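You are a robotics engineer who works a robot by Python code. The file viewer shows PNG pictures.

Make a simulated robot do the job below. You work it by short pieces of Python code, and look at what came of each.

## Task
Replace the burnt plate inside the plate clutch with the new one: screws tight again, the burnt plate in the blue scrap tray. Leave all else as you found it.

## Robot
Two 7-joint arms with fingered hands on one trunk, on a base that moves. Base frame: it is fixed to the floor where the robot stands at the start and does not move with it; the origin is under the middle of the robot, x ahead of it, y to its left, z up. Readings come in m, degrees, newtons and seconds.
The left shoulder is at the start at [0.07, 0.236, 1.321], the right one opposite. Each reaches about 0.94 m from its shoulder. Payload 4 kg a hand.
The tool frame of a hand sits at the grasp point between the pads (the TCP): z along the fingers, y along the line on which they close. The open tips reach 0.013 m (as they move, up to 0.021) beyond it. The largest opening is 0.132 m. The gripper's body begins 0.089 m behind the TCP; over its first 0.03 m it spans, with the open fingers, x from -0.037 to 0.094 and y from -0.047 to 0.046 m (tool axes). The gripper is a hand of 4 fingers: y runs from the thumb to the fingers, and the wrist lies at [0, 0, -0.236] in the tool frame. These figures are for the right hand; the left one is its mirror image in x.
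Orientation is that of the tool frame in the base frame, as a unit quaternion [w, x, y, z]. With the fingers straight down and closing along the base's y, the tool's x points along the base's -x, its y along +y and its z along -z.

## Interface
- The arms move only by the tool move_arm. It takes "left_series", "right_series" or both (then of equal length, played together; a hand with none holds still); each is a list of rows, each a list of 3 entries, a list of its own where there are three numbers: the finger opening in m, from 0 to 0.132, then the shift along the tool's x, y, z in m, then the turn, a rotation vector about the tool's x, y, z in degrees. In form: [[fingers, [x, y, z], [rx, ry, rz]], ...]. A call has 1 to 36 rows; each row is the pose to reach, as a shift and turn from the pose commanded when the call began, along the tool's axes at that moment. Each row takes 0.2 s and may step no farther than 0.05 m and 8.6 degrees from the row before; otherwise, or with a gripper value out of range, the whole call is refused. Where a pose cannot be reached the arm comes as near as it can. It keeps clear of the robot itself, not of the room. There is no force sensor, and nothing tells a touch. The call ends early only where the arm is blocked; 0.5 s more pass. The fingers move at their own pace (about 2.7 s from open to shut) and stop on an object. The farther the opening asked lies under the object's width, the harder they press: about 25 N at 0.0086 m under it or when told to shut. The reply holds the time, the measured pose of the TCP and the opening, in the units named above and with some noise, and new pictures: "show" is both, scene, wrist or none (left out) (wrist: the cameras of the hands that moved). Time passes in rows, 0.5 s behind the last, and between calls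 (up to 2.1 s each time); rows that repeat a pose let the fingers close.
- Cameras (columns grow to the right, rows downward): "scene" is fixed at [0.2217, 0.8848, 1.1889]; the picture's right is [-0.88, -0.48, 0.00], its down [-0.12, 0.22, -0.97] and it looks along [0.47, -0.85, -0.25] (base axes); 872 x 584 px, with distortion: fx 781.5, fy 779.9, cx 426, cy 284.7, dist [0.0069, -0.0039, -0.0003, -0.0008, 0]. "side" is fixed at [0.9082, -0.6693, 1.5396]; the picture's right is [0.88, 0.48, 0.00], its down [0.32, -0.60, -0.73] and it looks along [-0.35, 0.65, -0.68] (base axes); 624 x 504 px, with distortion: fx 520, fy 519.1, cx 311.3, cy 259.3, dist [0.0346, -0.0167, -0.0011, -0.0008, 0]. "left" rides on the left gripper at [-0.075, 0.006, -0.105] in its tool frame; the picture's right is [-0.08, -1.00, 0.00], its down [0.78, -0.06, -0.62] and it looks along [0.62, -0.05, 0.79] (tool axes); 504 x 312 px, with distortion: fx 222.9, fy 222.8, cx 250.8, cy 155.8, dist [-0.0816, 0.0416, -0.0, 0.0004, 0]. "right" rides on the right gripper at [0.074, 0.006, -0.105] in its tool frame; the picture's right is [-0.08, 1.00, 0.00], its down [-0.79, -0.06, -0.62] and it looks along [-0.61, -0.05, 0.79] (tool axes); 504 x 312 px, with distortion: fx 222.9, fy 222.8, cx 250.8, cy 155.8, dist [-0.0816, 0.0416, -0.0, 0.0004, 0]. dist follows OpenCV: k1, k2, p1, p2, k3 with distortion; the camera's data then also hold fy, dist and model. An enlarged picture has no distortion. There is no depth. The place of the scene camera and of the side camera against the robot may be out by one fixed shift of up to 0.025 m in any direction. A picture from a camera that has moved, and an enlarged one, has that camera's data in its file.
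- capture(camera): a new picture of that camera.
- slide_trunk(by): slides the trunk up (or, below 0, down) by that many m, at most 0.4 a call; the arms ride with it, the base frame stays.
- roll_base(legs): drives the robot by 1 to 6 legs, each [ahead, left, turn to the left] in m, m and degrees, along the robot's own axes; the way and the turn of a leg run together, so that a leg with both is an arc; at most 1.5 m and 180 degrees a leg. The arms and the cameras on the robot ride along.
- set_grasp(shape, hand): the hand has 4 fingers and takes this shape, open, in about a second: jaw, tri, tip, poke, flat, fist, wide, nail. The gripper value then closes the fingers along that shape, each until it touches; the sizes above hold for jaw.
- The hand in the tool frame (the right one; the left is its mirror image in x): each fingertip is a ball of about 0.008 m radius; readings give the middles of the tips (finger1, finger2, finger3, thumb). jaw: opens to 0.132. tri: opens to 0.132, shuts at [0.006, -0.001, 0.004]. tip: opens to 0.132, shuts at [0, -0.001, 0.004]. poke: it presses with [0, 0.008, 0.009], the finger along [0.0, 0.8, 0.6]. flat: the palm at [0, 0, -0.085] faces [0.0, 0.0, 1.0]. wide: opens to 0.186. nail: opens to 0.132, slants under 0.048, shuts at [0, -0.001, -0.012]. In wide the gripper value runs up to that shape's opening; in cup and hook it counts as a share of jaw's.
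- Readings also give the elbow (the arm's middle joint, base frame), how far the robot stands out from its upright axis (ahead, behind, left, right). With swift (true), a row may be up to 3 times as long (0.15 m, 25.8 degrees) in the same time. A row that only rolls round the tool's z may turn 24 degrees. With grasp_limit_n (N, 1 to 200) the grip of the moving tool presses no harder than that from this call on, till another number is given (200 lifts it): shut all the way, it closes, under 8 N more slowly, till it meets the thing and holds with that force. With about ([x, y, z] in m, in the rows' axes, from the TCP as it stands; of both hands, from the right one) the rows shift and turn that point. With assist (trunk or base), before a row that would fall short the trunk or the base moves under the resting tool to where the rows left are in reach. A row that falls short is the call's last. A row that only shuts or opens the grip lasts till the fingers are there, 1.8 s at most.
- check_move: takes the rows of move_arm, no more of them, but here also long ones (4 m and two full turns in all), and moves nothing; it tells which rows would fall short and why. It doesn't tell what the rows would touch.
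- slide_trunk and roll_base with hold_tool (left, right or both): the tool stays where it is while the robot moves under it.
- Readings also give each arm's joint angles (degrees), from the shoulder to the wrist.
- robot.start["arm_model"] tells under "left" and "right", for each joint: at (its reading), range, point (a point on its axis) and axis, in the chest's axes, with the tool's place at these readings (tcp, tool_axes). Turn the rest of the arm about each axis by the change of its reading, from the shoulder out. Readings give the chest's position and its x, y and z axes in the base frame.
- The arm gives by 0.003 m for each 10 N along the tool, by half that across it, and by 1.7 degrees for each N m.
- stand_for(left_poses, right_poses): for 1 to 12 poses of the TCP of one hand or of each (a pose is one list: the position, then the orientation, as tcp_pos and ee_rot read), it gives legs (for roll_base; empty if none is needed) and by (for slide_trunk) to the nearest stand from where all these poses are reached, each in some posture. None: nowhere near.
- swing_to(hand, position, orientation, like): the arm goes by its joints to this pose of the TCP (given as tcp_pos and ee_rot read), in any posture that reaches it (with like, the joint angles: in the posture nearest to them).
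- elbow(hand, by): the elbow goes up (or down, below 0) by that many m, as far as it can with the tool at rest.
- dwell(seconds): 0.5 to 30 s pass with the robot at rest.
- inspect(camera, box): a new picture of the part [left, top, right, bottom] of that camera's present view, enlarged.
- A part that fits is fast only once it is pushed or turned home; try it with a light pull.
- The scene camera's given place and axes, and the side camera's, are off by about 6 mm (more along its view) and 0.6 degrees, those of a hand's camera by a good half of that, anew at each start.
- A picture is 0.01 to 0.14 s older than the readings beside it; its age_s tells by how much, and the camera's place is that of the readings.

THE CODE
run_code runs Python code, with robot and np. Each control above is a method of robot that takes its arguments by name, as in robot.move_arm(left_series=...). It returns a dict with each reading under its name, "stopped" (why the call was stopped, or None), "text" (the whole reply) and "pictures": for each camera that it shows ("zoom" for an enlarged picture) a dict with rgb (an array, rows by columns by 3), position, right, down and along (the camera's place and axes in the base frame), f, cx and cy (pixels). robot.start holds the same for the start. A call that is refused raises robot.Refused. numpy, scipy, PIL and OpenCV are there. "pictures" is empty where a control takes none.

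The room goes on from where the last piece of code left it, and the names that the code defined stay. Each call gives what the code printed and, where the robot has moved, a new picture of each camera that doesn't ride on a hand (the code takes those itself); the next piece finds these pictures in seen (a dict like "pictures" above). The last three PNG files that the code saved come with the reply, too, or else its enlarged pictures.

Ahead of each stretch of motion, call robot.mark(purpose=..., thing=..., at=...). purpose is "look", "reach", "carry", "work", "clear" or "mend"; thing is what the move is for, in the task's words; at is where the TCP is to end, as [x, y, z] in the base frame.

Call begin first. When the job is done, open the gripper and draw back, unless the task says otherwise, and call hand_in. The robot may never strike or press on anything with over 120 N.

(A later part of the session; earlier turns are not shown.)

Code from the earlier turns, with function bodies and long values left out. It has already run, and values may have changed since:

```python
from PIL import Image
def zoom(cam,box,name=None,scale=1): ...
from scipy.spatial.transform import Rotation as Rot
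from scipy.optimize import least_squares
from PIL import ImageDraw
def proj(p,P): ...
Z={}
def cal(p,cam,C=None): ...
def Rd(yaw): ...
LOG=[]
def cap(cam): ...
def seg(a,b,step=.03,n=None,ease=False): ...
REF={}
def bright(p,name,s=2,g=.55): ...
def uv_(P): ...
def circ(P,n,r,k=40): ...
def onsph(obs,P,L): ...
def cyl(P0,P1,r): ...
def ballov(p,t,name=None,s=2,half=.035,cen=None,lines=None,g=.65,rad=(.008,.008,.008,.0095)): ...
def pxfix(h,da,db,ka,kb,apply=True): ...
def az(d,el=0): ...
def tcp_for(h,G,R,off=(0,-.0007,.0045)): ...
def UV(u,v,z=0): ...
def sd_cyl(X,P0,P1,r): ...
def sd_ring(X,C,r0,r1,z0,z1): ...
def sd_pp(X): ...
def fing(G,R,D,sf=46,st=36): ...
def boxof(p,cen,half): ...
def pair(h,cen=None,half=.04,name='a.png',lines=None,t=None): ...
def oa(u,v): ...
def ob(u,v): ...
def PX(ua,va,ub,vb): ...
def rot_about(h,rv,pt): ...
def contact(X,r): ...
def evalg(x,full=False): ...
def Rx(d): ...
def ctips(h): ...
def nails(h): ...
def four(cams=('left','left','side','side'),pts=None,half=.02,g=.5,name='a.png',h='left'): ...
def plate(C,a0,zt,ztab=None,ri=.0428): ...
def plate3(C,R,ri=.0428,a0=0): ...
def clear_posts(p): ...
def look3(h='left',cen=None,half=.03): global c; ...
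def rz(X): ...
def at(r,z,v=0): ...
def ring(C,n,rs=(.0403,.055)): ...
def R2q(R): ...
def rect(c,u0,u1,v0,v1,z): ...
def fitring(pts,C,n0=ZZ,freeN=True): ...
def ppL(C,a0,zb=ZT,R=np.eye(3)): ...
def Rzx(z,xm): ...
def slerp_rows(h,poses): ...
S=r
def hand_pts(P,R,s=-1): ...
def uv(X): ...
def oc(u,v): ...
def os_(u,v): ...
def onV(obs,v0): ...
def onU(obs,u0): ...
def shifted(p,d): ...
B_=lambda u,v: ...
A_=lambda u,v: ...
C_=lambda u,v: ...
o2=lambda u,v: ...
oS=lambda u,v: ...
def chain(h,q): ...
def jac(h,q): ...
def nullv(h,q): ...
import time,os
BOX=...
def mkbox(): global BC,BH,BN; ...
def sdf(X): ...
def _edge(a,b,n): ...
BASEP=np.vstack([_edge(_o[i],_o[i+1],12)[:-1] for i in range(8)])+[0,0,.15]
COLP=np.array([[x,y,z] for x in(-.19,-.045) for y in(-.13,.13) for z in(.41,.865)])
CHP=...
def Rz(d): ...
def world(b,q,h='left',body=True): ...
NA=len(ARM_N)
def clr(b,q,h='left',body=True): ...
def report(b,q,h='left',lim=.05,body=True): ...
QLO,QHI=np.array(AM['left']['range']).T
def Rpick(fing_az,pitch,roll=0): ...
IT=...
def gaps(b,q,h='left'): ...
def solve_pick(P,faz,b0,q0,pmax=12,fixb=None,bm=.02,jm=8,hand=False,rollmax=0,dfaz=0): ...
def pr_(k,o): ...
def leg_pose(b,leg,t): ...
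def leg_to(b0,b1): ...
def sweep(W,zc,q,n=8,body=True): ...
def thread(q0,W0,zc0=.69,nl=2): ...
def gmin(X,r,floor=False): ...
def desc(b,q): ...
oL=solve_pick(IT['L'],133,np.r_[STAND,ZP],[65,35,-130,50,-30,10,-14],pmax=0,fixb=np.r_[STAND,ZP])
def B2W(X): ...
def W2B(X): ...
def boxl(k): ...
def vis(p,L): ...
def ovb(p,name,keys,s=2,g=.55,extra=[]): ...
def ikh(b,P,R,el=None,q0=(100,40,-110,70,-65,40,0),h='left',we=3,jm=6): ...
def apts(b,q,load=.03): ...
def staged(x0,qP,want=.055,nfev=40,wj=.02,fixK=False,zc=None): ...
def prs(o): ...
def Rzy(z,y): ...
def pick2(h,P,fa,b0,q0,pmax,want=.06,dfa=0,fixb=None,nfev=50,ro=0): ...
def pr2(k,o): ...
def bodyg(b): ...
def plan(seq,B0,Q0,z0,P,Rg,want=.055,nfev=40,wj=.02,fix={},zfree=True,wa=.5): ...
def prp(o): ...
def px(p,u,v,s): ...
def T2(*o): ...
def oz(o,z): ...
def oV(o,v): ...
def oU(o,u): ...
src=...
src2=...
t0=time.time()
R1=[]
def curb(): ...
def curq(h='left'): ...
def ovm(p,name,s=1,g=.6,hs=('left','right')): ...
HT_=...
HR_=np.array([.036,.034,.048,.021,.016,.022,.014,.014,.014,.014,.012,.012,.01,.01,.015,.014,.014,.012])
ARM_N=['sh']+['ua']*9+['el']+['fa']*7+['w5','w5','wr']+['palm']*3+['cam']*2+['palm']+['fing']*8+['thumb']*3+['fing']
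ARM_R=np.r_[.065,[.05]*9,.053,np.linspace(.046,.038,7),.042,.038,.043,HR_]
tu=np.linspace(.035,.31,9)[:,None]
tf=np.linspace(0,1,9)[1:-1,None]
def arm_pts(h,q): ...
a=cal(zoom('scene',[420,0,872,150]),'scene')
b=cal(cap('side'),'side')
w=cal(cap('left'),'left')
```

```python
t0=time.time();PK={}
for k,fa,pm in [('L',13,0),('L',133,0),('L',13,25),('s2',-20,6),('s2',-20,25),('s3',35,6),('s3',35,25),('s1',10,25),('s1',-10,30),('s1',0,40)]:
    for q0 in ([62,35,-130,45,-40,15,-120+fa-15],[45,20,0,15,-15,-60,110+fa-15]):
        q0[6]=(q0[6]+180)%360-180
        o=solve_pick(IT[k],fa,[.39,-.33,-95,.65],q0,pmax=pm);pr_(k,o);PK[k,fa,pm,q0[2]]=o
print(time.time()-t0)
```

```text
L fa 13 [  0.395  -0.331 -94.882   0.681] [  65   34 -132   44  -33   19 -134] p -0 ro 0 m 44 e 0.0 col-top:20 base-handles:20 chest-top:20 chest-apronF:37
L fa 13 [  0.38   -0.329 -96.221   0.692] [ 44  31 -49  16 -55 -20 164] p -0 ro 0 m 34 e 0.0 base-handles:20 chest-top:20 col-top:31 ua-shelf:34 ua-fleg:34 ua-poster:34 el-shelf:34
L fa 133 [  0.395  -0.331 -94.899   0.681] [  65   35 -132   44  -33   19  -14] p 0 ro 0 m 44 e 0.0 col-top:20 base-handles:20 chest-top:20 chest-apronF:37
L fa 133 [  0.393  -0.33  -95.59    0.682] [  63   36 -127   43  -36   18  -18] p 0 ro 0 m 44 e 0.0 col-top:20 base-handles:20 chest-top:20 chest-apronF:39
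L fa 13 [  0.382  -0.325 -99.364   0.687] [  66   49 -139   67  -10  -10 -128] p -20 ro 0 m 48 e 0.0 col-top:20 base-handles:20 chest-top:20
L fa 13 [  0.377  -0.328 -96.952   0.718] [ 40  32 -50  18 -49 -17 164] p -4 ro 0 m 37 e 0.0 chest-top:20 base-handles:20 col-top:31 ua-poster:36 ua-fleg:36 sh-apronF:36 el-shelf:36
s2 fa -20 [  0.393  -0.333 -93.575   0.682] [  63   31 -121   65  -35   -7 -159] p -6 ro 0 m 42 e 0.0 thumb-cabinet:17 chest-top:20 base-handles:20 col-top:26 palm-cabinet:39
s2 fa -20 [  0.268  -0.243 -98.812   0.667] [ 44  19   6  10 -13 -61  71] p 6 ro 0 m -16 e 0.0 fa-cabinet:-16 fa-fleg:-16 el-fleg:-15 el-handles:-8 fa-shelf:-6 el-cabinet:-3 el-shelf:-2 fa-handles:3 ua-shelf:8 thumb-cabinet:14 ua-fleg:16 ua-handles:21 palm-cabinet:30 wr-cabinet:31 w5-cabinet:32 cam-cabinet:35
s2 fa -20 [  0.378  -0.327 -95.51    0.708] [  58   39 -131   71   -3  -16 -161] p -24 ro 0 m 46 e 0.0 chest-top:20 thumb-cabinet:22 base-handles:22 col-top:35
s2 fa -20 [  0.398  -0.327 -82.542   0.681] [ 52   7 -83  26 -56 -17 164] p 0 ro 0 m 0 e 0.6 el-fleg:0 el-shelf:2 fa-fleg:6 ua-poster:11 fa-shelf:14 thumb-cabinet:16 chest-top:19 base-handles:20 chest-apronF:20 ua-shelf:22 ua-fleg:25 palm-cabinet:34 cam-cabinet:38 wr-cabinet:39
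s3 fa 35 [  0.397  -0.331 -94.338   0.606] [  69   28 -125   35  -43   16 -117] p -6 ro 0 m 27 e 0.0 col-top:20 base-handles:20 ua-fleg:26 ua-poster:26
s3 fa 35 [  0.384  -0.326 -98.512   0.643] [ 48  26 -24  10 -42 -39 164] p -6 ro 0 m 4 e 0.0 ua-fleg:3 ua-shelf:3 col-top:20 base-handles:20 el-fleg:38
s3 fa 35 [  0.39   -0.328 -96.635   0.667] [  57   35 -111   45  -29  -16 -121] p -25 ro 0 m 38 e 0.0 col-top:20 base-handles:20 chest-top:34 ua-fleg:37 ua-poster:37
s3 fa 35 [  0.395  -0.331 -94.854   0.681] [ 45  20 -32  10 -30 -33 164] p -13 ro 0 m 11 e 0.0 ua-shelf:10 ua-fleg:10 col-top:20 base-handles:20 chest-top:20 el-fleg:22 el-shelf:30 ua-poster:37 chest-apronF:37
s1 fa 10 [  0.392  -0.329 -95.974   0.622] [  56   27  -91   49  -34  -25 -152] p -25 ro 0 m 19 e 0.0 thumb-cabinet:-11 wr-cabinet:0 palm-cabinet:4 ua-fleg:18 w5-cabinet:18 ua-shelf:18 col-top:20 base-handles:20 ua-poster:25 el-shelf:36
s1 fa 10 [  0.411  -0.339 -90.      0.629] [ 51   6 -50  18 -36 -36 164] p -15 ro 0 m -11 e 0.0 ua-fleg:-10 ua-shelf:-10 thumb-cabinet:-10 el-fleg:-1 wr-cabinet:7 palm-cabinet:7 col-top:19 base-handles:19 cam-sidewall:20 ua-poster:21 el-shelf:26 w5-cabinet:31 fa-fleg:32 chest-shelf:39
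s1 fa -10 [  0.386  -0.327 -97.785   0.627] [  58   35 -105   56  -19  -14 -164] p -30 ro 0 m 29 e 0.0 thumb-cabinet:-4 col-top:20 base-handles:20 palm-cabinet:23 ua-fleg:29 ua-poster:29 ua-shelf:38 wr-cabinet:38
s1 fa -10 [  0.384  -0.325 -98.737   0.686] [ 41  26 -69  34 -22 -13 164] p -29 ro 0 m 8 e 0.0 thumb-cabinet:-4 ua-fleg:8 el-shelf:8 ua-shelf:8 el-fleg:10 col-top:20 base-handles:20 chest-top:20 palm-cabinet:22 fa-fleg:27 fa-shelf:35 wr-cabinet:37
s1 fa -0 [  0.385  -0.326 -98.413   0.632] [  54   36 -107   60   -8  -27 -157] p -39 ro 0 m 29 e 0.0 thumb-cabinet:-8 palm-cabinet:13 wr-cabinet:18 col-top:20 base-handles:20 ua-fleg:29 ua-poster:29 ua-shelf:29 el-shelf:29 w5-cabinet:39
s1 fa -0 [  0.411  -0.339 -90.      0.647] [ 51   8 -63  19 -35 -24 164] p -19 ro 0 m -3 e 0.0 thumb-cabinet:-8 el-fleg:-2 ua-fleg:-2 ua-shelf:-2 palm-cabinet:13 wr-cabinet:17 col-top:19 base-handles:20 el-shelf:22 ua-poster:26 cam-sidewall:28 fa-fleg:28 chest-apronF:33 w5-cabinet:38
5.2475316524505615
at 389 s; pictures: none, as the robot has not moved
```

```python
t0=time.time();R1=[];qL=PK['L',13,0,-130]['q']
for j7,fa,qB in [(-135,13,[120,55,-112,48,-60,45]),(-135,13,[105,50,-95,50,-45,20]),(-40,133,[115,50,-110,48,-55,30]),(140,253,[120,54,-118,55,-65,26]),(90,253,[100,45,-90,45,-40,20]),(-90,13,[105,50,-95,50,-45,20])]:
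    qA=np.array([135,70,-105,115,-55,30,j7],float);qB=np.array(qB+[j7],float);qP=qL.copy();qP[6]+=fa-13
    o=plan('aabbaa',[[-.05,-.25,-60],[.17,-.32,-81],[.37,-.325,-95]],[qA,(qA+qB)/2,qB,(qB+qP)/2,qP],.64,IT['L'],Rpick(fa,0),nfev=50,wj=.06,want=.058,wa=.3);o['fa']=fa;R1.append(o);print(j7,fa,round(o['c'],2),round(o['m']*1000),o['Q'][2].round(),round(time.time()-t0))
R1.sort(key=lambda o:o['c']);prp(R1[0]);prp(R1[1])
```

```text
-135 13 28.64 -24 [ 126.   52. -133.   45.  -63.   32. -166.] 13
-135 13 22.55 -36 [ 103.   31.  -79.   28.  -80.   -5. -165.] 24
-40 133 144.76 -28 [ 119.   43. -130.   50.  -55.   17.  -18.] 35
140 253 46.07 -27 [100.  34. -97.  13. -80.  13.  -2.] 48
90 253 56.17 -36 [ 96.  36. -79.  15. -79.  -0. -20.] 60
-90 13 2.07 27 [ 127.   48. -132.   60.  -58.   28. -150.] 72
== z 0.588 c 2.07 min 27
  [ -0.05   -0.335 -55.186] [ 131  124  -85  138  -22   43 -101] el [0.36 0.02 0.48] wr [ 0.47 -0.23  0.71] tcp [ 0.39 -0.45  0.73] z [-0.3 -0.9  0.1] y [ 0.5 -0.3 -0.8] 
      a load-fleg:29 cam-apronF:32 thumb-apronF:39 thumb-fleg:39 w5-apronF:43
  [ -0.05   -0.335 -55.186] [ 133   89 -105   91  -38   31 -125] el [ 0.49 -0.09  0.61] wr [ 0.69 -0.34  0.73] tcp [ 0.69 -0.58  0.69] z [ 0.  -1.  -0.2] y [ 0.5  0.1 -0.8] 
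      a fing-shelf:29 thumb-fleg:31 palm-poster:35 load-fleg:37 w5-apronF:38 fa-apronF:40 cam-poster:40 fing-poster:44 wr-poster:44
  [ -0.05   -0.335 -55.186] [ 127   48 -132   60  -58   28 -150] el [ 0.5  -0.29  0.72] wr [ 0.72 -0.54  0.69] tcp [ 0.77 -0.65  0.49] z [ 0.2 -0.5 -0.9] y [ 0.7  0.7 -0.2] 
      b fing-shelf:32 w5-apronS:33 fing-bleg:36 w5-fleg:36 w5-apronF:37 fa-apronF:37 fa-fleg:37 fa-apronS:40 el-apronF:42 fing-backwall:44
  [  0.251  -0.331 -85.937] [ 127   48 -132   60  -58   28 -150] el [ 0.75 -0.58  0.72] wr [ 0.81 -0.9   0.69] tcp [ 0.79 -1.02  0.49] z [-0.1 -0.5 -0.9] y [ 1.   0.2 -0.2] 
      b cam-sidewall:33 load-sidewall:35 ua-poster:40 fing-backwall:41
  [  0.315  -0.333 -90.069] [ 127   48 -132   60  -58   28 -150] el [ 0.79 -0.61  0.72] wr [ 0.83 -0.94  0.69] tcp [ 0.81 -1.05  0.49] z [-0.1 -0.5 -0.9] y [ 1.   0.1 -0.2] 
      a cam-sidewall:31 load-sidewall:34 ua-poster:40 fing-backwall:40
  [  0.315  -0.333 -90.069] [ 109   47 -130   58  -63   30 -125] el [ 0.79 -0.65  0.66] wr [ 0.83 -0.95  0.53] tcp [ 0.8  -0.98  0.3 ] z [-0.1 -0.2 -1. ] y [ 0.8  0.6 -0.2] 
      a ua-fleg:27 ua-poster:35 fing-backwall:41
  [  0.315  -0.333 -90.069] [  76   41 -129   49  -44   20 -146] el [ 0.76 -0.67  0.5 ] wr [ 0.81 -0.9   0.25] tcp [ 0.81 -0.9   0.02] z [-0. -0. -1.] y [ 1.   0.2 -0. ] 
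      . ua-fleg:26 ua-poster:33 fing-backwall:41
== z 0.596 c 22.55 min -36
  [ -0.066  -0.313 -47.977] [ 120  129 -124  138   70   56 -153] el [0.26 0.11 0.48] wr [ 0.45 -0.13  0.58] tcp [ 0.33 -0.21  0.77] z [-0.5 -0.4  0.8] y [ 0.9 -0.2  0.4] 
      a load-fleg:-35 fing-fleg:-10 thumb-cabinet:20 thumb-fleg:20 fing-apronF:27 thumb-handles:30 load-cabinet:31 palm-fleg:34 cam-apronF:34
  [ -0.066  -0.313 -47.977] [ 108   67 -103   91    1   20 -162] el [ 0.49 -0.12  0.64] wr [ 0.63 -0.45  0.67] tcp [ 0.62 -0.68  0.68] z [-0. -1.  0.] y [ 1.  -0.  -0.2] 
      a thumb-fleg:-24 palm-fleg:-6 load-fleg:0 thumb-cabinet:13 fing-fleg:17 fing-bleg:19 cam-fleg:30 thumb-handles:32 w5-apronF:33 fa-apronF:36 load-cabinet:41 fing-shelf:43
  [ -0.066  -0.313 -47.977] [ 103   31  -79   28  -80   -5 -165] el [ 0.47 -0.33  0.67] wr [ 0.7  -0.53  0.69] tcp [ 0.76 -0.63  0.48] z [ 0.3 -0.4 -0.9] y [ 0.5  0.8 -0.2] 
      b w5-apronS:25 fing-shelf:26 fa-fleg:36 w5-apronF:37 fing-poster:37 load-shelf:38 fa-apronF:38 fing-bleg:38 fa-apronS:39
  [  0.232  -0.242 -77.601] [ 103   31  -79   28  -80   -5 -165] el [ 0.69 -0.52  0.67] wr [ 0.79 -0.81  0.69] tcp [ 0.8  -0.93  0.48] z [ 0.  -0.5 -0.9] y [ 0.9  0.5 -0.2] 
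      b fing-backwall:32 load-sidewall:32 thumb-sidewall:35 el-fleg:35 cam-sidewall:35 ua-poster:37 fa-fleg:38
  [  0.325  -0.325 -83.421] [ 103   31  -79   28  -80   -5 -165] el [ 0.75 -0.65  0.67] wr [ 0.82 -0.95  0.69] tcp [ 0.82 -1.06  0.48] z [-0.  -0.5 -0.9] y [ 0.9  0.4 -0.2] 
      a load-sidewall:26 thumb-sidewall:29 cam-sidewall:29 fing-backwall:31 ua-poster:43
  [  0.325  -0.325 -83.421] [ 105   32 -113   38  -75   28 -137] el [ 0.76 -0.65  0.67] wr [ 0.83 -0.95  0.62] tcp [ 0.8  -1.01  0.39] z [-0.1 -0.3 -1. ] y [ 0.7  0.6 -0.3] 
      a ua-fleg:23 ua-poster:31 fing-backwall:36 el-fleg:42
  [  0.325  -0.325 -83.421] [  76   24 -142   38  -37   31 -138] el [ 0.73 -0.66  0.49] wr [ 0.81 -0.89  0.25] tcp [ 0.81 -0.9   0.02] z [ 0. -0. -1.] y [ 1.   0.2 -0. ] 
      . ua-fleg:21 ua-poster:29 el-shelf:33 el-fleg:39 fing-backwall:41 fa-shelf:42
at 389 s; pictures: none, as the robot has not moved
```

```python
t0=time.time();R2=[]
for j7,fa,qB in [(-135,13,[108,45,-100,45,-25,25]),(-40,133,[108,45,-100,45,-25,15]),(-90,13,[108,45,-100,45,-25,15]),(100,253,[108,45,-100,45,-25,15])]:
    qA=np.array([130,60,-105,110,-35,20,j7],float);qB=np.array(qB+[j7],float);qP=qL.copy();qP[6]+=fa-13;qC=np.array([95,48,-115,52,-55,25,(j7+qP[6])/2])
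    o=plan('aababaa',[[-.05,-.15,-65],[.16,-.29,-81],[.39,-.328,-95]],[qA,(qA+qB)/2,qB,qC,(qC+qP)/2,qP],.66,IT['L'],Rpick(fa,0),nfev=50,wj=.06,want=.06,wa=.1);o['fa']=fa;R2.append(o);print(j7,fa,round(o['c'],2),round(o['m']*1000),o['Q'][2].round(),round(time.time()-t0))
R2.sort(key=lambda o:o['c']);prp(R2[0]);prp(R2[1])
```

```text
-135 13 71.5 -30 [  85.   18. -103.   14.   54.  -33.  -71.] 15
-40 133 23.88 -18 [ 78.  28. -52.  14. -11.  34. -22.] 30
-90 13 47.78 -16 [ 93.  23. -90.  24.   5. -16. -84.] 47
100 253 0.29 39 [ 88.  47. -70.  50. -27.  13. 117.] 61
== z 0.678 c 0.29 min 39
  [ -0.114  -0.205 -50.692] [  92   95 -103  124  -28   14  103] el [0.38 0.11 0.67] wr [ 0.47 -0.22  0.58] tcp [ 0.43 -0.41  0.45] z [-0.1 -0.8 -0.6] y [ 0.4 -0.6  0.7] 
      a 
  [ -0.114  -0.205 -50.692] [ 90  71 -87  87 -27  13 110] el [ 0.45 -0.01  0.68] wr [ 0.62 -0.32  0.67] tcp [ 0.66 -0.54  0.58] z [ 0.2 -0.9 -0.4] y [ 0.5 -0.3  0.8] 
      a load-fleg:43 w5-apronF:44
  [ -0.114  -0.205 -50.692] [ 88  47 -70  50 -27  13 117] el [ 0.46 -0.16  0.68] wr [ 0.69 -0.42  0.72] tcp [ 0.77 -0.64  0.68] z [ 0.3 -0.9 -0.2] y [0.7 0.1 0.7] 
      b cam-fleg:38
  [  0.146  -0.312 -71.188] [ 88  47 -70  50 -27  13 117] el [ 0.7  -0.47  0.68] wr [ 0.82 -0.8   0.72] tcp [ 0.82 -1.03  0.68] z [-0.  -1.  -0.2] y [ 0.7 -0.1  0.7] 
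      a fa-fleg:44
  [  0.146  -0.312 -71.188] [  95   42 -127   53  -64   44  109] el [ 0.68 -0.49  0.68] wr [ 0.81 -0.73  0.51] tcp [ 0.72 -0.74  0.29] z [-0.4 -0.  -0.9] y [ 0.4 -0.9 -0.1] 
      b 
  [  0.386  -0.323 -96.047] [  95   42 -127   53  -64   44  109] el [ 0.8  -0.71  0.68] wr [ 0.81 -0.98  0.51] tcp [ 0.73 -0.96  0.29] z [-0.3  0.1 -0.9] y [-0.  -1.  -0.1] 
      a 
  [  0.386  -0.323 -96.047] [  79   42 -125   47  -51   32  105] el [ 0.79 -0.71  0.61] wr [ 0.82 -0.95  0.38] tcp [ 0.78 -0.94  0.15] z [-0.2  0.1 -1. ] y [-0.1 -1.  -0. ] 
      a ua-fleg:40
  [  0.386  -0.323 -96.047] [  63   36 -126   41  -37   19  100] el [ 0.77 -0.69  0.53] wr [ 0.81 -0.9   0.25] tcp [ 0.81 -0.9   0.02] z [ 0.  0. -1.] y [-0.3 -1.  -0. ] 
      . ua-fleg:39 ua-poster:43
== z 0.683 c 23.88 min -18
  [ -0.007  -0.283 -59.407] [ 110  132 -131  140  -61  107  -16] el [0.37 0.09 0.59] wr [ 0.45 -0.21  0.48] tcp [ 0.28 -0.24  0.65] z [-0.7 -0.1  0.7] y [0.4 0.8 0.5] 
      a 
  [ -0.007  -0.283 -59.407] [ 97  80 -87  89 -38  81 -18] el [ 0.57 -0.13  0.7 ] wr [ 0.72 -0.44  0.71] tcp [ 0.51 -0.55  0.69] z [-0.9 -0.5 -0.1] y [-0.5  0.9  0.2] 
      a thumb-fleg:-17 fing-fleg:-17 load-fleg:-7 palm-fleg:2 load-cabinet:4 fing-cabinet:8 load-handles:11 fing-handles:17 thumb-cabinet:28 palm-apronS:30 thumb-handles:32 cam-fleg:32 wr-poster:35 w5-poster:36
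  [ -0.007  -0.283 -59.407] [ 78  28 -52  14 -11  34 -22] el [ 0.51 -0.42  0.64] wr [ 0.79 -0.65  0.59] tcp [ 0.84 -0.88  0.62] z [ 0.2 -1.   0.1] y [-0.9 -0.2  0.2] 
      b fa-fleg:38
  [  0.138  -0.185 -72.267] [ 78  28 -52  14 -11  34 -22] el [ 0.61 -0.44  0.64] wr [ 0.83 -0.72  0.59] tcp [ 0.83 -0.95  0.62] z [ 0.  -1.   0.1] y [-1.   0.   0.2] 
      a 
  [  0.138  -0.185 -72.267] [  98   36 -119   35  -68   41   -8] el [ 0.65 -0.41  0.71] wr [ 0.81 -0.66  0.62] tcp [ 0.75 -0.73  0.4 ] z [-0.2 -0.3 -0.9] y [-1.  -0.   0.3] 
      b 
  [  0.382  -0.332 -90.767] [  98   36 -119   35  -68   41   -8] el [ 0.79 -0.7   0.71] wr [ 0.87 -1.    0.62] tcp [ 0.79 -1.04  0.4 ] z [-0.3 -0.2 -0.9] y [-0.9  0.3  0.3] 
      a 
  [  0.382  -0.332 -90.767] [  81   35 -123   34  -52   32  -15] el [ 0.79 -0.7   0.62] wr [ 0.87 -0.97  0.44] tcp [ 0.84 -1.    0.21] z [-0.1 -0.1 -1. ] y [-0.9  0.5  0.1] 
      a ua-fleg:36 ua-poster:42
  [  0.382  -0.332 -90.767] [  62   27 -129   32  -37   23  -20] el [ 0.75 -0.68  0.52] wr [ 0.81 -0.9   0.25] tcp [ 0.81 -0.9   0.02] z [-0. -0. -1.] y [-0.7  0.7 -0. ] 
      . ua-fleg:35 ua-poster:41
at 389 s; pictures: none, as the robot has not moved
```

```python
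def sdbox(X,c,hf): d=np.abs(X-c)-hf;return np.linalg.norm(np.maximum(d,0),axis=1)+np.minimum(d.max(1),0)
def selfg(h,q,zc):
    X,T,R=arm_pts(h,q);X=X+[0,0,zc];r=ARM_R
    db=np.c_[np.hypot(X[:,0],X[:,1])-.29,X[:,2]-.25];db=np.linalg.norm(np.maximum(db,0),axis=1)+np.minimum(db.max(1),0)-r
    dc=sdbox(X,[.05,0,zc-.018],[.095,.16,.168])-r;dk=sdbox(X,[-.118,0,.8],[.073,.13,.6])-r;dc[:2]=1
    dd=np.linalg.norm(X[18:,None]-X[None,:7],axis=2)-r[18:,None]-r[None,:7]
    return np.c_[db,dc,dk,X[:,2]-r].min(1),dd.min(1),X
def tuck(q0):
    def f(q):
        g,dd,X=selfg('right',q,.56);m=np.minimum(q-QLO,QHI-q);r=ARM_R
        fr=np.maximum(X[:,0]*.946-X[:,1]*.326+r-.235,0)/.01;ra=np.maximum(np.hypot(X[:,0],X[:,1])+r-.42,0)/.04
        return np.r_[np.maximum(.04-g,0)/.005,np.maximum(.04-dd,0)/.005,fr,ra,np.exp(-np.clip(m,-20,200)/6)*4,(q-q0)*.002,np.maximum(X[:,2]-.56-.45,0)/.05]
    s=least_squares(f,np.clip(q0,QLO+3,QHI-3),bounds=(QLO+2,QHI-2),max_nfev=60);return s.x,s.cost
for q0 in ([-55,15,0,130,0,-70,0],[-55,15,0,130,0,80,0],[-50,25,-30,130,0,-60,-90],[150,120,-130,130,-60,0,-90],[160,20,0,130,0,30,0],[20,100,-100,130,-60,0,-90],[-20,60,-60,130,-60,0,-90]):
    q,c=tuck(np.array(q0,float));g,dd,X=selfg('right',q,.56);P,A,T,R=chain('right',q)
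    print(q.round(),'c %.2f'%c,'el',P[3].round(2),'wr',P[5].round(2),'tcp',T.round(2),'z',R[:,2].round(1),'rad %.2f front %.3f self %.3f'%((np.hypot(X[:,0],X[:,1])+ARM_R).max(),(X[:,0]*.946-X[:,1]*.326+ARM_R).max(),min(g.min(),dd.min())))
```

```text
[ -63.    6.   25.  137.  -16. -106.   28.] c 21.23 el [-0.23 -0.29 -0.18] wr [ 0.11 -0.35 -0.29] tcp [-0.02 -0.44 -0.47] z [-0.5 -0.4 -0.8] rad 0.52 front 0.258 self 0.033
[-61.   8.  34. 123. -71. 104.   7.] c 3.63 el [-0.22 -0.3  -0.19] wr [ 0.05 -0.37 -0.35] tcp [ 0.12 -0.31 -0.13] z [0.3 0.2 0.9] rad 0.46 front 0.242 self 0.035
[ -10.   43.  -51.  142.  -10.    9. -122.] c 112.58 el [ 0.04 -0.45 -0.27] wr [ 0.19 -0.13 -0.24] tcp [ 0.24  0.09 -0.17] z [0.2 0.9 0.3] rad 0.51 front 0.288 self 0.018
[ 101.  145. -143.  140.  -67.  -36. -110.] c 32.98 el [-0.2  -0.45 -0.08] wr [ 0.06 -0.39 -0.25] tcp [ 0.05 -0.37 -0.49] z [-0.   0.1 -1. ] rad 0.54 front 0.240 self 0.038
[168.   6. -10. 111.   2.  59.   6.] c 9.85 el [ 0.11 -0.26  0.35] wr [-0.25 -0.2   0.33] tcp [-0.34 -0.17  0.11] z [-0.4  0.1 -0.9] rad 0.42 front 0.258 self 0.032
[   2.  145. -143.  141.  -64.   36. -111.] c 25.99 el [ 0.03 -0.45  0.27] wr [-0.18 -0.38  0.03] tcp [-0.24 -0.16  0.01] z [-0.2  1.  -0.1] rad 0.50 front 0.236 self 0.040
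[ -40.   20. -121.  103.  -20.   52. -104.] c 0.02 el [-0.16 -0.33 -0.25] wr [-0.35 -0.04 -0.16] tcp [-0.31  0.08  0.04] z [0.2 0.5 0.8] rad 0.42 front 0.203 self 0.040
at 389 s; pictures: none, as the robot has not moved
```

```python
p=cal(Z['l0'],'left');x=((p['rgb'][110:312,310:504]/255.)**.6*255).astype(np.uint8)
Image.fromarray(x).resize((194*5,202*5),Image.BICUBIC).save('a.png')
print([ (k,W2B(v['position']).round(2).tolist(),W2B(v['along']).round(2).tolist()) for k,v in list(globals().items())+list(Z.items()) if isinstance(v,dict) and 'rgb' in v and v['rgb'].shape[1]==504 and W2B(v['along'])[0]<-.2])
print(list(REF.keys()))
```

```text
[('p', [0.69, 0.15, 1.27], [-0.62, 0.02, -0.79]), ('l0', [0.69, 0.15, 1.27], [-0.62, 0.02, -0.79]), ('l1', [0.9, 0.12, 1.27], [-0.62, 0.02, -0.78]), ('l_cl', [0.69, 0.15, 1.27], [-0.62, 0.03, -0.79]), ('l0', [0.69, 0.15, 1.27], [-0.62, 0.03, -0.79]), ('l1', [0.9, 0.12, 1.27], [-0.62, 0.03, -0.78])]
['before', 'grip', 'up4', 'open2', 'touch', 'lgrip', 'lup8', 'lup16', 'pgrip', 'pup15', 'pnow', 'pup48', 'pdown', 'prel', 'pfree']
at 389 s; pictures: a.png
```

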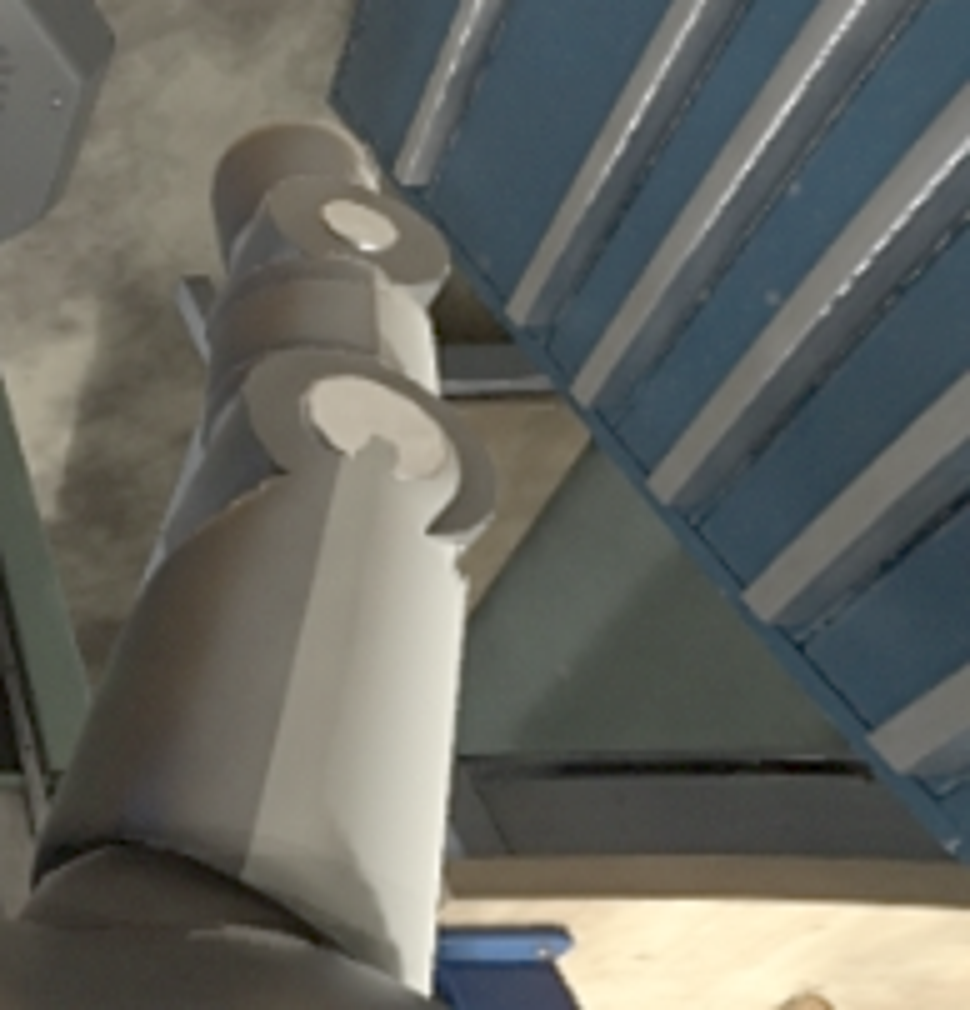

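```python
F=oz((p,310+178/5,110+278/5),0);print(F,oz((p,310+212/5,110+278/5),0))
print(oU((p,310+460/5,110+860/5),F[0]),oU((p,310+445/5,110+900/5),F[0]+.04),oU((p,310+960/5,110+910/5),F[0]+.04))
print(oz((p,310+470/5,110+615/5),0),oz((p,310+592/5,110+435/5),0),oz((p,310+330/5,110+100/5),0))
bright(Z['l1'],'a.png',2,.6)
```

```text
[-0.4347 -0.5346  0.    ] [-0.4374 -0.5881  0.    ]
[-0.4347 -0.5234  0.8449] [-0.3947 -0.4687  0.8924] [-0.3947 -0.8885  0.8967]
[-1.4143 -1.3826  0.    ] [-0.846  -1.3767  0.    ] [-0.122  -0.6759  0.    ]
at 389 s; pictures: a.png
```

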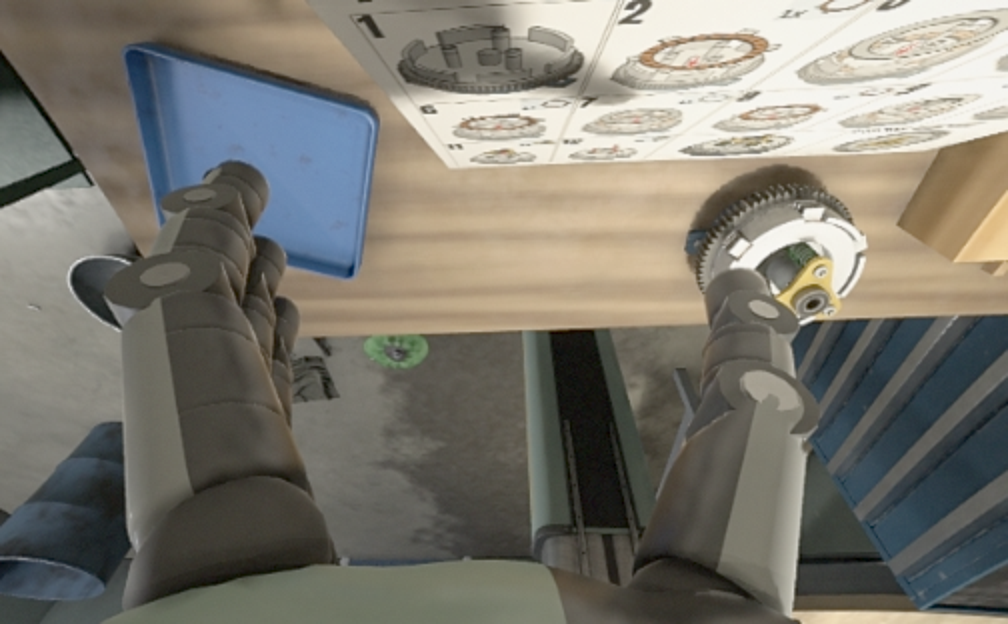

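```python
BOX['table']=[(-1.5,-1.4,-1),(-.38,-.45,1.1)];mkbox()
def ikr(h,P,R,q0,we=.003,jm=5):
    "robot frame, chest at the origin"
    def f(q):
        _,_,T,Rr=chain(h,q);m=np.minimum(q-QLO,QHI-q)
        return np.r_[(T-P)*1000,Rot.from_matrix(Rr@R.T).as_rotvec()*200,np.exp(-np.clip(m,-20,200)/8)*.5,(q-q0)*we]
    s=least_squares(f,np.clip(q0,QLO+jm+.1,QHI-jm-.1),bounds=(QLO+jm,QHI-jm),max_nfev=60);return s.x,np.linalg.norm(s.fun[:6])
for P in([.08,-.45,-.30],[.08,-.45,-.40],[.10,-.42,-.45],[.06,-.44,-.46],[.10,-.46,-.44]):
    q,e=ikr('right',np.array(P),Rd(80),np.array([110,120,-130,130,-70,-20,-90.]));g,dd,X=selfg('right',q,.58)
    print(P,q.round(),'e %.2f'%e,'el',X[10].round(2),'rad %.2f front %.3f self %.3f'%((np.hypot(X[:,0],X[:,1])+ARM_R).max(),(X[:,0]*.946-X[:,1]*.326+ARM_R).max(),min(g.min(),dd.min())))
QT,e=ikr('right',np.array([.08,-.44,-.45]),Rd(0),np.array([110,120,-130,130,-70,-20,-90.]));print(QT.round(),e)
XT,_,_=arm_pts('right',QT)
def tuckg(b): return (sdf((XT+[0,0,b[3]])@Rz(b[2]).T+[b[0],b[1],0])[:,:-1].min(1)-ARM_R)
src3=src2.replace("RA[:2,2]*wa,fl]","RA[:2,2]*wa,fl,np.concatenate([np.maximum(.055-tuckg(np.r_[b_,z])[[5,10,14,18,20,23,24,33,34,36]],0)/.015 for b_ in B])]")
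exec(src3)
t0=time.time();R3=[];o0=R2[0]
for K,d7,fa in(([0,-.06,-62],0,253),([.05,.05,-70],0,253),([0,-.06,-62],-120,133),([0,-.06,-62],-240,13)):
    Q=o0['Q'].copy();Q[:,6]+=d7;B=o0['B'].copy();B[0]=K
    o=plan('aababaa',B,Q,o0['z'],IT['L'],Rpick(fa,0),nfev=50,wj=.06,want=.06,wa=.1);o['fa']=fa;R3.append(o);print(fa,round(o['c'],2),round(o['m']*1000),o['Q'][2].round(),[round(tuckg(np.r_[b_,o['z']]).min(),3) for b_ in o['B']],round(time.time()-t0))
R3.sort(key=lambda o:o['c']);prp(R3[0]);prp(R3[1]);prp(R3[2])
```

```text
[0.08, -0.45, -0.3] [ 76. 142. -88. 139. -79.  12. -83.] e 47.85 el [-0.18 -0.47  0.64] rad 0.60 front 0.308 self 0.068
[0.08, -0.45, -0.4] [  94.  142. -115.  139.  -79.  -15.  -84.] e 19.46 el [-0.19 -0.47  0.55] rad 0.57 front 0.298 self 0.068
[0.1, -0.42, -0.45] [ 106.  140. -131.  139.  -79.  -29.  -80.] e 10.00 el [-0.17 -0.48  0.49] rad 0.56 front 0.304 self 0.069
[0.06, -0.44, -0.46] [  76.  133. -130.  139.  -46.  -27.  -89.] e 0.00 el [-0.15 -0.5   0.61] rad 0.58 front 0.270 self 0.076
[0.1, -0.46, -0.44] [  86.  132. -122.  138.  -62.  -23.  -81.] e 0.00 el [-0.15 -0.51  0.58] rad 0.58 front 0.314 self 0.077
[  97.  142. -128.  139.  -71.  -28.   -6.] 1.900805047538787
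253 0.26 37 [ 93.  50. -83.  49. -20.  12. 125.] [np.float64(0.055), np.float64(0.055), np.float64(0.199)] 13
253 0.27 37 [ 92.  49. -80.  48. -22.  12. 122.] [np.float64(0.055), np.float64(0.055), np.float64(0.199)] 27
133 0.26 41 [ 95.  51. -91.  60.  -0.  -9.  -0.] [np.float64(0.055), np.float64(0.055), np.float64(0.199)] 40
13 0.24 41 [  95.   51.  -88.   55.  -11.   20. -112.] [np.float64(0.055), np.float64(0.042), np.float64(0.197)] 53
== z 0.677 c 0.24 min 41
  [ -0.107  -0.031 -57.556] [  90   86  -84  120  -11   18 -117] el [0.45 0.17 0.68] wr [ 0.47 -0.18  0.7 ] tcp [ 0.38 -0.4   0.67] z [-0.3 -0.9 -0.1] y [ 0.5 -0.1 -0.9] 
      a 
  [ -0.107  -0.031 -57.556] [  92   69  -86   87  -11   19 -114] el [0.48 0.08 0.69] wr [ 0.59 -0.26  0.71] tcp [ 0.57 -0.5   0.69] z [-0.1 -1.  -0.1] y [ 0.4  0.  -0.9] 
      a load-fleg:42
  [ -0.107  -0.031 -57.556] [  95   51  -88   55  -11   20 -112] el [ 0.47 -0.03  0.7 ] wr [ 0.66 -0.33  0.72] tcp [ 0.7  -0.57  0.71] z [ 0.1 -1.  -0.1] y [ 0.3  0.1 -0.9] 
      b load-fleg:43
  [  0.157  -0.301 -73.905] [  95   51  -88   55  -11   20 -112] el [ 0.71 -0.47  0.7 ] wr [ 0.81 -0.81  0.72] tcp [ 0.78 -1.04  0.71] z [-0.1 -1.  -0.1] y [ 0.3  0.  -0.9] 
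      a 
  [  0.157  -0.301 -73.905] [  96   43 -125   51  -58   35 -104] el [ 0.69 -0.5   0.69] wr [ 0.81 -0.76  0.53] tcp [ 0.76 -0.8   0.3 ] z [-0.2 -0.2 -1. ] y [ 0.2  1.  -0.2] 
      b 
  [  0.387  -0.324 -95.671] [  96   43 -125   51  -58   35 -104] el [ 0.81 -0.71  0.69] wr [ 0.83 -1.    0.53] tcp [ 0.76 -1.01  0.3 ] z [-0.3 -0.1 -1. ] y [ 0.5  0.8 -0.2] 
      a 
  [  0.387  -0.324 -95.671] [  80   42 -123   47  -47   28 -120] el [ 0.8  -0.7   0.61] wr [ 0.82 -0.97  0.4 ] tcp [ 0.78 -0.98  0.16] z [-0.2 -0.1 -1. ] y [ 0.8  0.6 -0.2] 
      a ua-fleg:41 fing-backwall:42 ua-poster:43
  [  0.387  -0.324 -95.671] [  63   36 -126   41  -37   19 -139] el [ 0.77 -0.69  0.53] wr [ 0.81 -0.9   0.25] tcp [ 0.81 -0.9   0.02] z [ 0.  0. -1.] y [1.  0.2 0. ] 
      . ua-fleg:41 fing-backwall:41 ua-poster:42
== z 0.678 c 0.26 min 41
  [ -0.12   -0.025 -56.667] [ 93  87 -90 123  -2  -1  -3] el [0.43 0.2  0.68] wr [ 0.44 -0.16  0.69] tcp [ 0.44 -0.4   0.69] z [-0. -1.  0.] y [-1.   0.  -0.1] 
      a 
  [ -0.12   -0.025 -56.667] [ 93  70 -91  91  -1  -5  -1] el [0.46 0.1  0.69] wr [ 0.56 -0.25  0.7 ] tcp [ 0.63 -0.47  0.71] z [ 0.3 -1.   0. ] y [-1.  -0.3 -0. ] 
      a fing-fleg:43
  [ -0.12   -0.025 -56.667] [ 95  51 -91  60   0  -9   0] el [ 0.46 -0.02  0.7 ] wr [ 0.64 -0.33  0.72] tcp [ 0.77 -0.52  0.74] z [ 0.6 -0.8  0.1] y [-0.8 -0.6 -0. ] 
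      b palm-apronS:41 fing-fleg:42 thumb-poster:43 cam-poster:44
  [  0.168  -0.252 -78.194] [ 95  51 -91  60   0  -9   0] el [ 0.71 -0.45  0.7 ] wr [ 0.76 -0.81  0.72] tcp [ 0.81 -1.04  0.74] z [ 0.2 -1.   0.1] y [-1.  -0.2 -0. ] 
      a 
  [  0.168  -0.252 -78.194] [  97   44 -125   48  -60   22   -4] el [ 0.68 -0.49  0.69] wr [ 0.81 -0.75  0.55] tcp [ 0.82 -0.79  0.32] z [ 0.  -0.2 -1. ] y [-1.  0. -0.] 
      b fa-fleg:44
  [  0.386  -0.323 -95.943] [  97   44 -125   48  -60   22   -4] el [ 0.81 -0.71  0.69] wr [ 0.84 -1.    0.55] tcp [ 0.84 -1.04  0.32] z [-0.  -0.2 -1. ] y [-0.9  0.3 -0. ] 
      a 
  [  0.386  -0.323 -95.943] [  80   43 -124   44  -48   21  -12] el [ 0.8  -0.7   0.62] wr [ 0.85 -0.97  0.41] tcp [ 0.85 -0.99  0.17] z [-0.  -0.1 -1. ] y [-0.9  0.5 -0. ] 
      a ua-fleg:41 ua-poster:43
  [  0.386  -0.323 -95.943] [  63   36 -125   40  -38   19  -20] el [ 0.77 -0.69  0.53] wr [ 0.81 -0.9   0.25] tcp [ 0.81 -0.9   0.02] z [-0. -0. -1.] y [-0.7  0.7 -0. ] 
      . ua-fleg:40 ua-poster:42
== z 0.678 c 0.26 min 37
  [ -0.104  -0.047 -60.12 ] [  84   87 -104  120  -17    9  116] el [0.46 0.14 0.67] wr [ 0.46 -0.19  0.54] tcp [ 0.4  -0.38  0.41] z [-0.3 -0.8 -0.5] y [ 0.5 -0.6  0.6] 
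      a 
  [ -0.104  -0.047 -60.12 ] [ 89  69 -93  84 -18  11 120] el [0.48 0.03 0.67] wr [ 0.6  -0.3   0.62] tcp [ 0.62 -0.52  0.53] z [ 0.1 -0.9 -0.4] y [ 0.6 -0.3  0.8] 
      a load-fleg:42
  [ -0.104  -0.047 -60.12 ] [ 93  50 -83  49 -20  12 125] el [ 0.47 -0.08  0.7 ] wr [ 0.68 -0.37  0.72] tcp [ 0.74 -0.59  0.68] z [ 0.3 -0.9 -0.2] y [0.7 0.1 0.7] 
      b cam-fleg:37 palm-poster:43 w5-apronF:44
  [  0.167  -0.273 -76.822] [ 93  50 -83  49 -20  12 125] el [ 0.71 -0.47  0.7 ] wr [ 0.82 -0.81  0.72] tcp [ 0.82 -1.04  0.68] z [-0.  -1.  -0.2] y [ 0.7 -0.1  0.7] 
      a fing-sidewall:43
  [  0.167  -0.273 -76.822] [  94   43 -129   50  -65   38  110] el [ 0.69 -0.5   0.68] wr [ 0.81 -0.74  0.51] tcp [ 0.76 -0.74  0.28] z [-0.2  0.  -1. ] y [ 0.4 -0.9 -0.1] 
      b fa-fleg:44
  [  0.386  -0.323 -96.088] [  94   43 -129   50  -65   38  110] el [ 0.8  -0.71  0.68] wr [ 0.84 -0.98  0.51] tcp [ 0.79 -0.96  0.28] z [-0.2  0.1 -1. ] y [ 0.1 -1.  -0.1] 
      a 
  [  0.386  -0.323 -96.088] [  79   43 -125   46  -52   28  105] el [ 0.8  -0.7   0.61] wr [ 0.84 -0.95  0.39] tcp [ 0.82 -0.94  0.15] z [-0.1  0.  -1. ] y [-0.1 -1.  -0. ] 
      a ua-fleg:40 ua-poster:44
  [  0.386  -0.323 -96.088] [  63   36 -124   40  -38   18   99] el [ 0.77 -0.69  0.53] wr [ 0.81 -0.9   0.25] tcp [ 0.81 -0.9   0.02] z [-0. -0. -1.] y [-0.3 -1.   0. ] 
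      . ua-fleg:40 ua-poster:43
at 389 s; pictures: none, as the robot has not moved
```

```python
def tuck2(q0):
    def f(q):
        g,dd,X=selfg('right',q,.56);m=np.minimum(q-QLO,QHI-q);r=ARM_R
        fr=np.maximum(X[:,0]*.946-X[:,1]*.326+r-.255,0)/.01;ra=np.maximum(np.hypot(X[:,0],X[:,1])+r-.46,0)/.08
        return np.r_[np.maximum(.06-g,0)/.005,np.maximum(.04-dd,0)/.005,fr,ra,np.exp(-np.clip(m,-20,200)/6)*4,(q-q0)*.004,np.maximum(X[:,2]-.56-.55,0)/.05,np.maximum(-.24-(X[:,2]-.56-r),0)/.01]
    s=least_squares(f,np.clip(q0,QLO+3,QHI-3),bounds=(QLO+2,QHI-2),max_nfev=80);return s.x,s.cost
TK=[]
for q0 in ([120,130,-110,130,70,0,-100],[100,130,-90,130,70,0,-100],[90,135,-90,130,0,90,-100],[100,110,-60,110,0,60,-100],[165,60,-100,110,40,40,-100],[90,95,0,110,0,0,-100],[90,120,-10,120,0,0,-100],[160,20,-30,120,0,30,-100]):
    q,c=tuck2(np.array(q0,float));g,dd,X=selfg('right',q,.56);P,A,T,R=chain('right',q);TK.append(q)
    print(q.round(),'c %.2f'%c,'el',P[3].round(2),'wr',P[5].round(2),'tcp',T.round(2),'z',R[:,2].round(1),'rad %.2f front %.3f self %.3f'%((np.hypot(X[:,0],X[:,1])+ARM_R).max(),(X[:,0]*.946-X[:,1]*.326+ARM_R).max(),min(g.min(),dd.min())))
```

```text
[ 138.  137.   55.  121.   29.    1. -102.] c 1.16 el [-0.13 -0.45 -0.19] wr [-0.29 -0.14 -0.15] tcp [-0.34  0.08 -0.19] z [-0.2  1.  -0.2] rad 0.53 front 0.203 self 0.060
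[ 18. 136.  49. 120.  44.  -1. -82.] c 0.81 el [-0.   -0.46  0.26] wr [ 0.13 -0.17  0.39] tcp [0.07 0.05 0.47] z [-0.2  0.9  0.3] rad 0.51 front 0.255 self 0.060
[   7.  139. -137.  137.  -22.   94. -128.] c 4.97 el [ 0.01 -0.48  0.25] wr [-0.17 -0.44 -0.06] tcp [-0.02 -0.26 -0.08] z [ 0.6  0.8 -0.1] rad 0.53 front 0.225 self 0.040
[ 45. 137.  38. 114. -11.  72. -35.] c 1.03 el [-0.11 -0.46  0.21] wr [ 0.05 -0.23  0.44] tcp [ 0.18 -0.09  0.29] z [ 0.5  0.6 -0.6] rad 0.52 front 0.255 self 0.060
[168.  18. -65.  70. -65.  58. -92.] c 12.15 el [ 0.12 -0.32  0.33] wr [ 0.11 -0.09  0.56] tcp [0.14 0.11 0.45] z [ 0.1  0.9 -0.5] rad 0.41 front 0.277 self 0.047
[ 29. 136.  54. 120.   2. -19. -75.] c 0.69 el [-0.05 -0.46  0.25] wr [ 0.09 -0.16  0.4 ] tcp [0.15 0.01 0.55] z [0.3 0.7 0.6] rad 0.51 front 0.255 self 0.073
[ 38. 137.  43. 122.   7.  -8. -94.] c 0.79 el [-0.08 -0.46  0.23] wr [ 0.07 -0.18  0.4 ] tcp [0.15 0.   0.52] z [0.3 0.8 0.5] rad 0.52 front 0.255 self 0.073
[ 168.   19.  -15.  113.    1.   30. -100.] c 10.72 el [ 0.1  -0.34  0.33] wr [-0.24 -0.22  0.32] tcp [-0.41 -0.13  0.19] z [-0.7  0.4 -0.6] rad 0.45 front 0.278 self 0.048
at 389 s; pictures: none, as the robot has not moved
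```

```python
def simik(h,q,poses,W=np.ones(7),qn=None,kn=0,sub=3):
    "poses (P,R) in the chest frame; least joint motion, clamped at the limits"
    q=np.array(q,float);out=[]
    for P,R in poses:
        _,_,T0,R0=chain(h,q);rv=Rot.from_matrix(R@R0.T).as_rotvec()
        for k in range(1,sub+2):
            t=min(k/sub,1);Pt=T0+(P-T0)*t;Rt=Rot.from_rotvec(rv*t).as_matrix()@R0
            _,_,T,Rr=chain(h,q);e=np.r_[Pt-T,Rot.from_matrix(Rt@Rr.T).as_rotvec()];J=jac(h,q);w=1/W.copy()
            for it in range(3):
                Jp=(w[:,None]*J.T)@np.linalg.inv(J@(w[:,None]*J.T)+1e-6*np.eye(6));dq=np.degrees(Jp@e)
                if kn and k<=sub: dq=dq+(np.eye(7)-Jp@J)@((qn-q)*(w>1e-4))*kn/sub
                bad=((q+dq<QLO)|(q+dq>QHI))&(w>1e-4)
                if not bad.any(): break
                w[bad]=1e-6
            q=np.clip(q+dq,QLO,QHI)
        out.append(q.copy())
    return np.array(out)
E=[]
for a,b in zip(LOG[:-1],LOG[1:]):
    for h in('left','right'):
        if h+'_joint angles' not in a or h+'_joint angles' not in b: continue
        qa,qb=np.array(a[h+'_joint angles']),np.array(b[h+'_joint angles'])
        if np.abs(qa-qb).max()<15: continue
        _,_,Ta,Ra=chain(h,qa);_,_,Tb,Rb=chain(h,qb)
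        ps=[(e[0],e[1]) for e in seg([Ta,Ra,0],[Tb,Rb,0],.03)]
        qs=simik(h,qa,ps,sub=2)[-1];n=nullv(h,qb);d=(qb-qs)@n
        E.append((a['time_s'],h,qa,qb,qs,d))
for t,h,qa,qb,qs,d in E:
    if abs(d)>3 or t>360: print(t,h[0],qa.round().astype(int),'->',qb.round().astype(int),'sim',qs.round().astype(int),'%.0f'%d)
print(len(E),np.median([abs(e[-1]) for e in E]))
```

```text
16.2 r [ 121   17 -129   71  -72   37  -47] -> [ 127   13 -115   99  -68   34  -13] sim [ 123   15 -110   98  -73   31  -15] -9
23.7 l [ 123   29 -118   83  -84   29 -132] -> [  84   59 -107  117   -6   20 -111] sim [  78   60  -99  117  -11   20 -113] -11
28.1 l [  84   56 -106  116   -6   18 -111] -> [ 123   41 -119  121  -72   18   54] sim [ 112   44 -104  120  -83   14   53] -22
53.4 r [ 128   20 -113  111  -67   31   -7] -> [ 127   21 -109  110  -73   32  158] sim [119  22 -98 108 -83  27 156] -18
59.7 l [  88   58 -116  134    6   -9   28] -> [ 124   22 -114  120  -66   22   73] sim [ 125   21 -115  120  -64   23   73] 3
59.7 r [ 128   21 -109  110  -73   32  158] -> [ 122   15 -135   72  -66   42  -45] sim [ 127   12 -146   75  -53   48  -36] 21
68.7 r [ 111   19 -127   69  -68   31  -47] -> [ 117   16 -114  107  -67   20  -12] sim [ 115   17 -111  107  -70   19  -12] -5
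72.1 l [ 130   39 -123  127  -67   21   30] -> [ 145   70 -137  129  -84   17    0] sim [ 148   68 -141  129  -82   17    0] 5
94.8 r [ 107  -13 -111   85  -66   18    2] -> [ 121   64 -124  122  -78    8  -42] sim [ 126   62 -131  122  -74    9  -42] 9
106.2 l [ 119   31 -124  124  -62   11   36] -> [ 103   61 -125  125  -67   -8    9] sim [ 116   55 -142  126  -57   -6   11] 24
128.6 l [ 103   32 -134  130  -73  -32  -40] -> [ 100   85 -126   91  -54   38  -74] sim [ 109   85 -136   91  -52   39  -73] 14
166.3 l [  97   76 -116  121  -72   -9  -42] -> [ 113   56 -120  128  -74    4  -14] sim [ 104   58 -108  127  -81    2  -15] -16
184.8 l [ 104   33 -116  119  -68    1    1] -> [ 101   58 -124  118  -65   -6  -61] sim [ 105   56 -130  119  -62   -5  -60] 8
190.0 l [ 100   58 -124  118  -65   -6  -61] -> [ 102   32 -116  118  -68    0    0] sim [  99   34 -113  118  -71   -2   -1] -6
197.5 l [ 103   33 -115  119  -69    1    1] -> [ 101   58 -124  118  -65   -6  -60] sim [ 104   56 -129  118  -63   -5  -60] 7
202.0 l [ 101   58 -124  118  -65   -6  -60] -> [ 112   46 -117  133  -72    4    0] sim [ 109   47 -113  132  -75    3    0] -6
220.7 l [ 105   31 -117  134  -69  -10   17] -> [  96   66 -123  136  -67  -24  -18] sim [ 103   64 -131  137  -63  -24  -17] 12
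228.3 l [  96   66 -123  136  -66  -24  -18] -> [ 111   34 -113  122  -72    9    3] sim [ 107   35 -108  122  -76    8    2] -9
239.0 l [ 105   33 -116  120  -68    2    2] -> [  99   71 -125   70  -66   11  -44] sim [ 104   69 -133   71  -63   14  -42] 11
244.4 l [  99   71 -125   70  -66   11  -44] -> [ 119   85 -124  111  -85    1  -30] sim [ 125   84 -131  111  -84    1  -30] 10
251.8 r [ 100   29 -121  106  -62    2  -22] -> [ 101  -13 -110   84  -68   13    0] sim [ 100  -12 -108   83  -70   12   -1] -4
259.7 l [ 118   85 -124  111  -84    0  -30] -> [  96   66 -123  136  -66  -24  -18] sim [ 101   64 -131  136  -63  -24  -17] 10
272.5 l [  97   67 -122  137  -68  -24  -17] -> [ 104   30 -117  134  -70  -13   18] sim [  99   32 -112  134  -75  -14   17] -9
290.7 l [ 103   58 -124  120  -67   -4  -60] -> [ 104   33 -116  120  -68    2    1] sim [ 101   34 -112  120  -72    1    0] -6
308.1 l [ 102   58 -124  120  -66   -6  -48] -> [ 111   33 -115  122  -70    8   35] sim [ 106   35 -108  121  -75    7   34] -10
331.5 l [ 105   32 -118  114  -67   10   28] -> [ 106   75 -126  111  -70   -3  -18] sim [ 113   74 -134  112  -67   -2  -18] 11
339.2 l [ 106   75 -126  111  -70   -3  -18] -> [ 112   29 -115  123  -68    9   -9] sim [ 109   30 -111  123  -72    8   -9] -7
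346.9 l [ 108   28 -118  122  -66    4  -10] -> [ 107   79 -127  107  -70   -3  -26] sim [ 114   78 -135  107  -68   -2  -26] 11
353.4 l [ 107   79 -127  107  -70   -3  -26] -> [ 111   33 -114  116  -71   10   58] sim [ 107   34 -109  116  -75    8   57] -8
362.1 l [ 109   32 -116  116  -69    8   58] -> [ 112   78 -129  124  -72   -4   48] sim [ 112   78 -129  124  -72   -4   48] 0
365.3 l [ 112   78 -129  124  -72   -4   48] -> [  96   76 -123  119  -64  -10   46] sim [ 104   74 -133  119  -61   -9   47] 13
373.5 l [  98   77 -122  120  -67   -9   46] -> [ 47  72 -90 104   2  57 141] sim [ 45  72 -87 104   1  57 141] -3
383.1 l [ 49  76 -92 104   3  60 140] -> [ 123   69 -122  140  -81    7   63] sim [ 117   70 -115  140  -84    6   63] -11
383.1 r [ 123   63 -126  122  -77    9  -42] -> [  92   46 -125   57  -66  -17  -82] sim [  98   42 -142   60  -60   -7  -74] 23
386.6 r [  92   46 -125   57  -66  -17  -82] -> [ 113   63 -124   58  -84   16 -105] sim [ 114   63 -126   58  -83   17 -105] 2
52 6.3252327908207
at 389 s; pictures: none, as the robot has not moved
```

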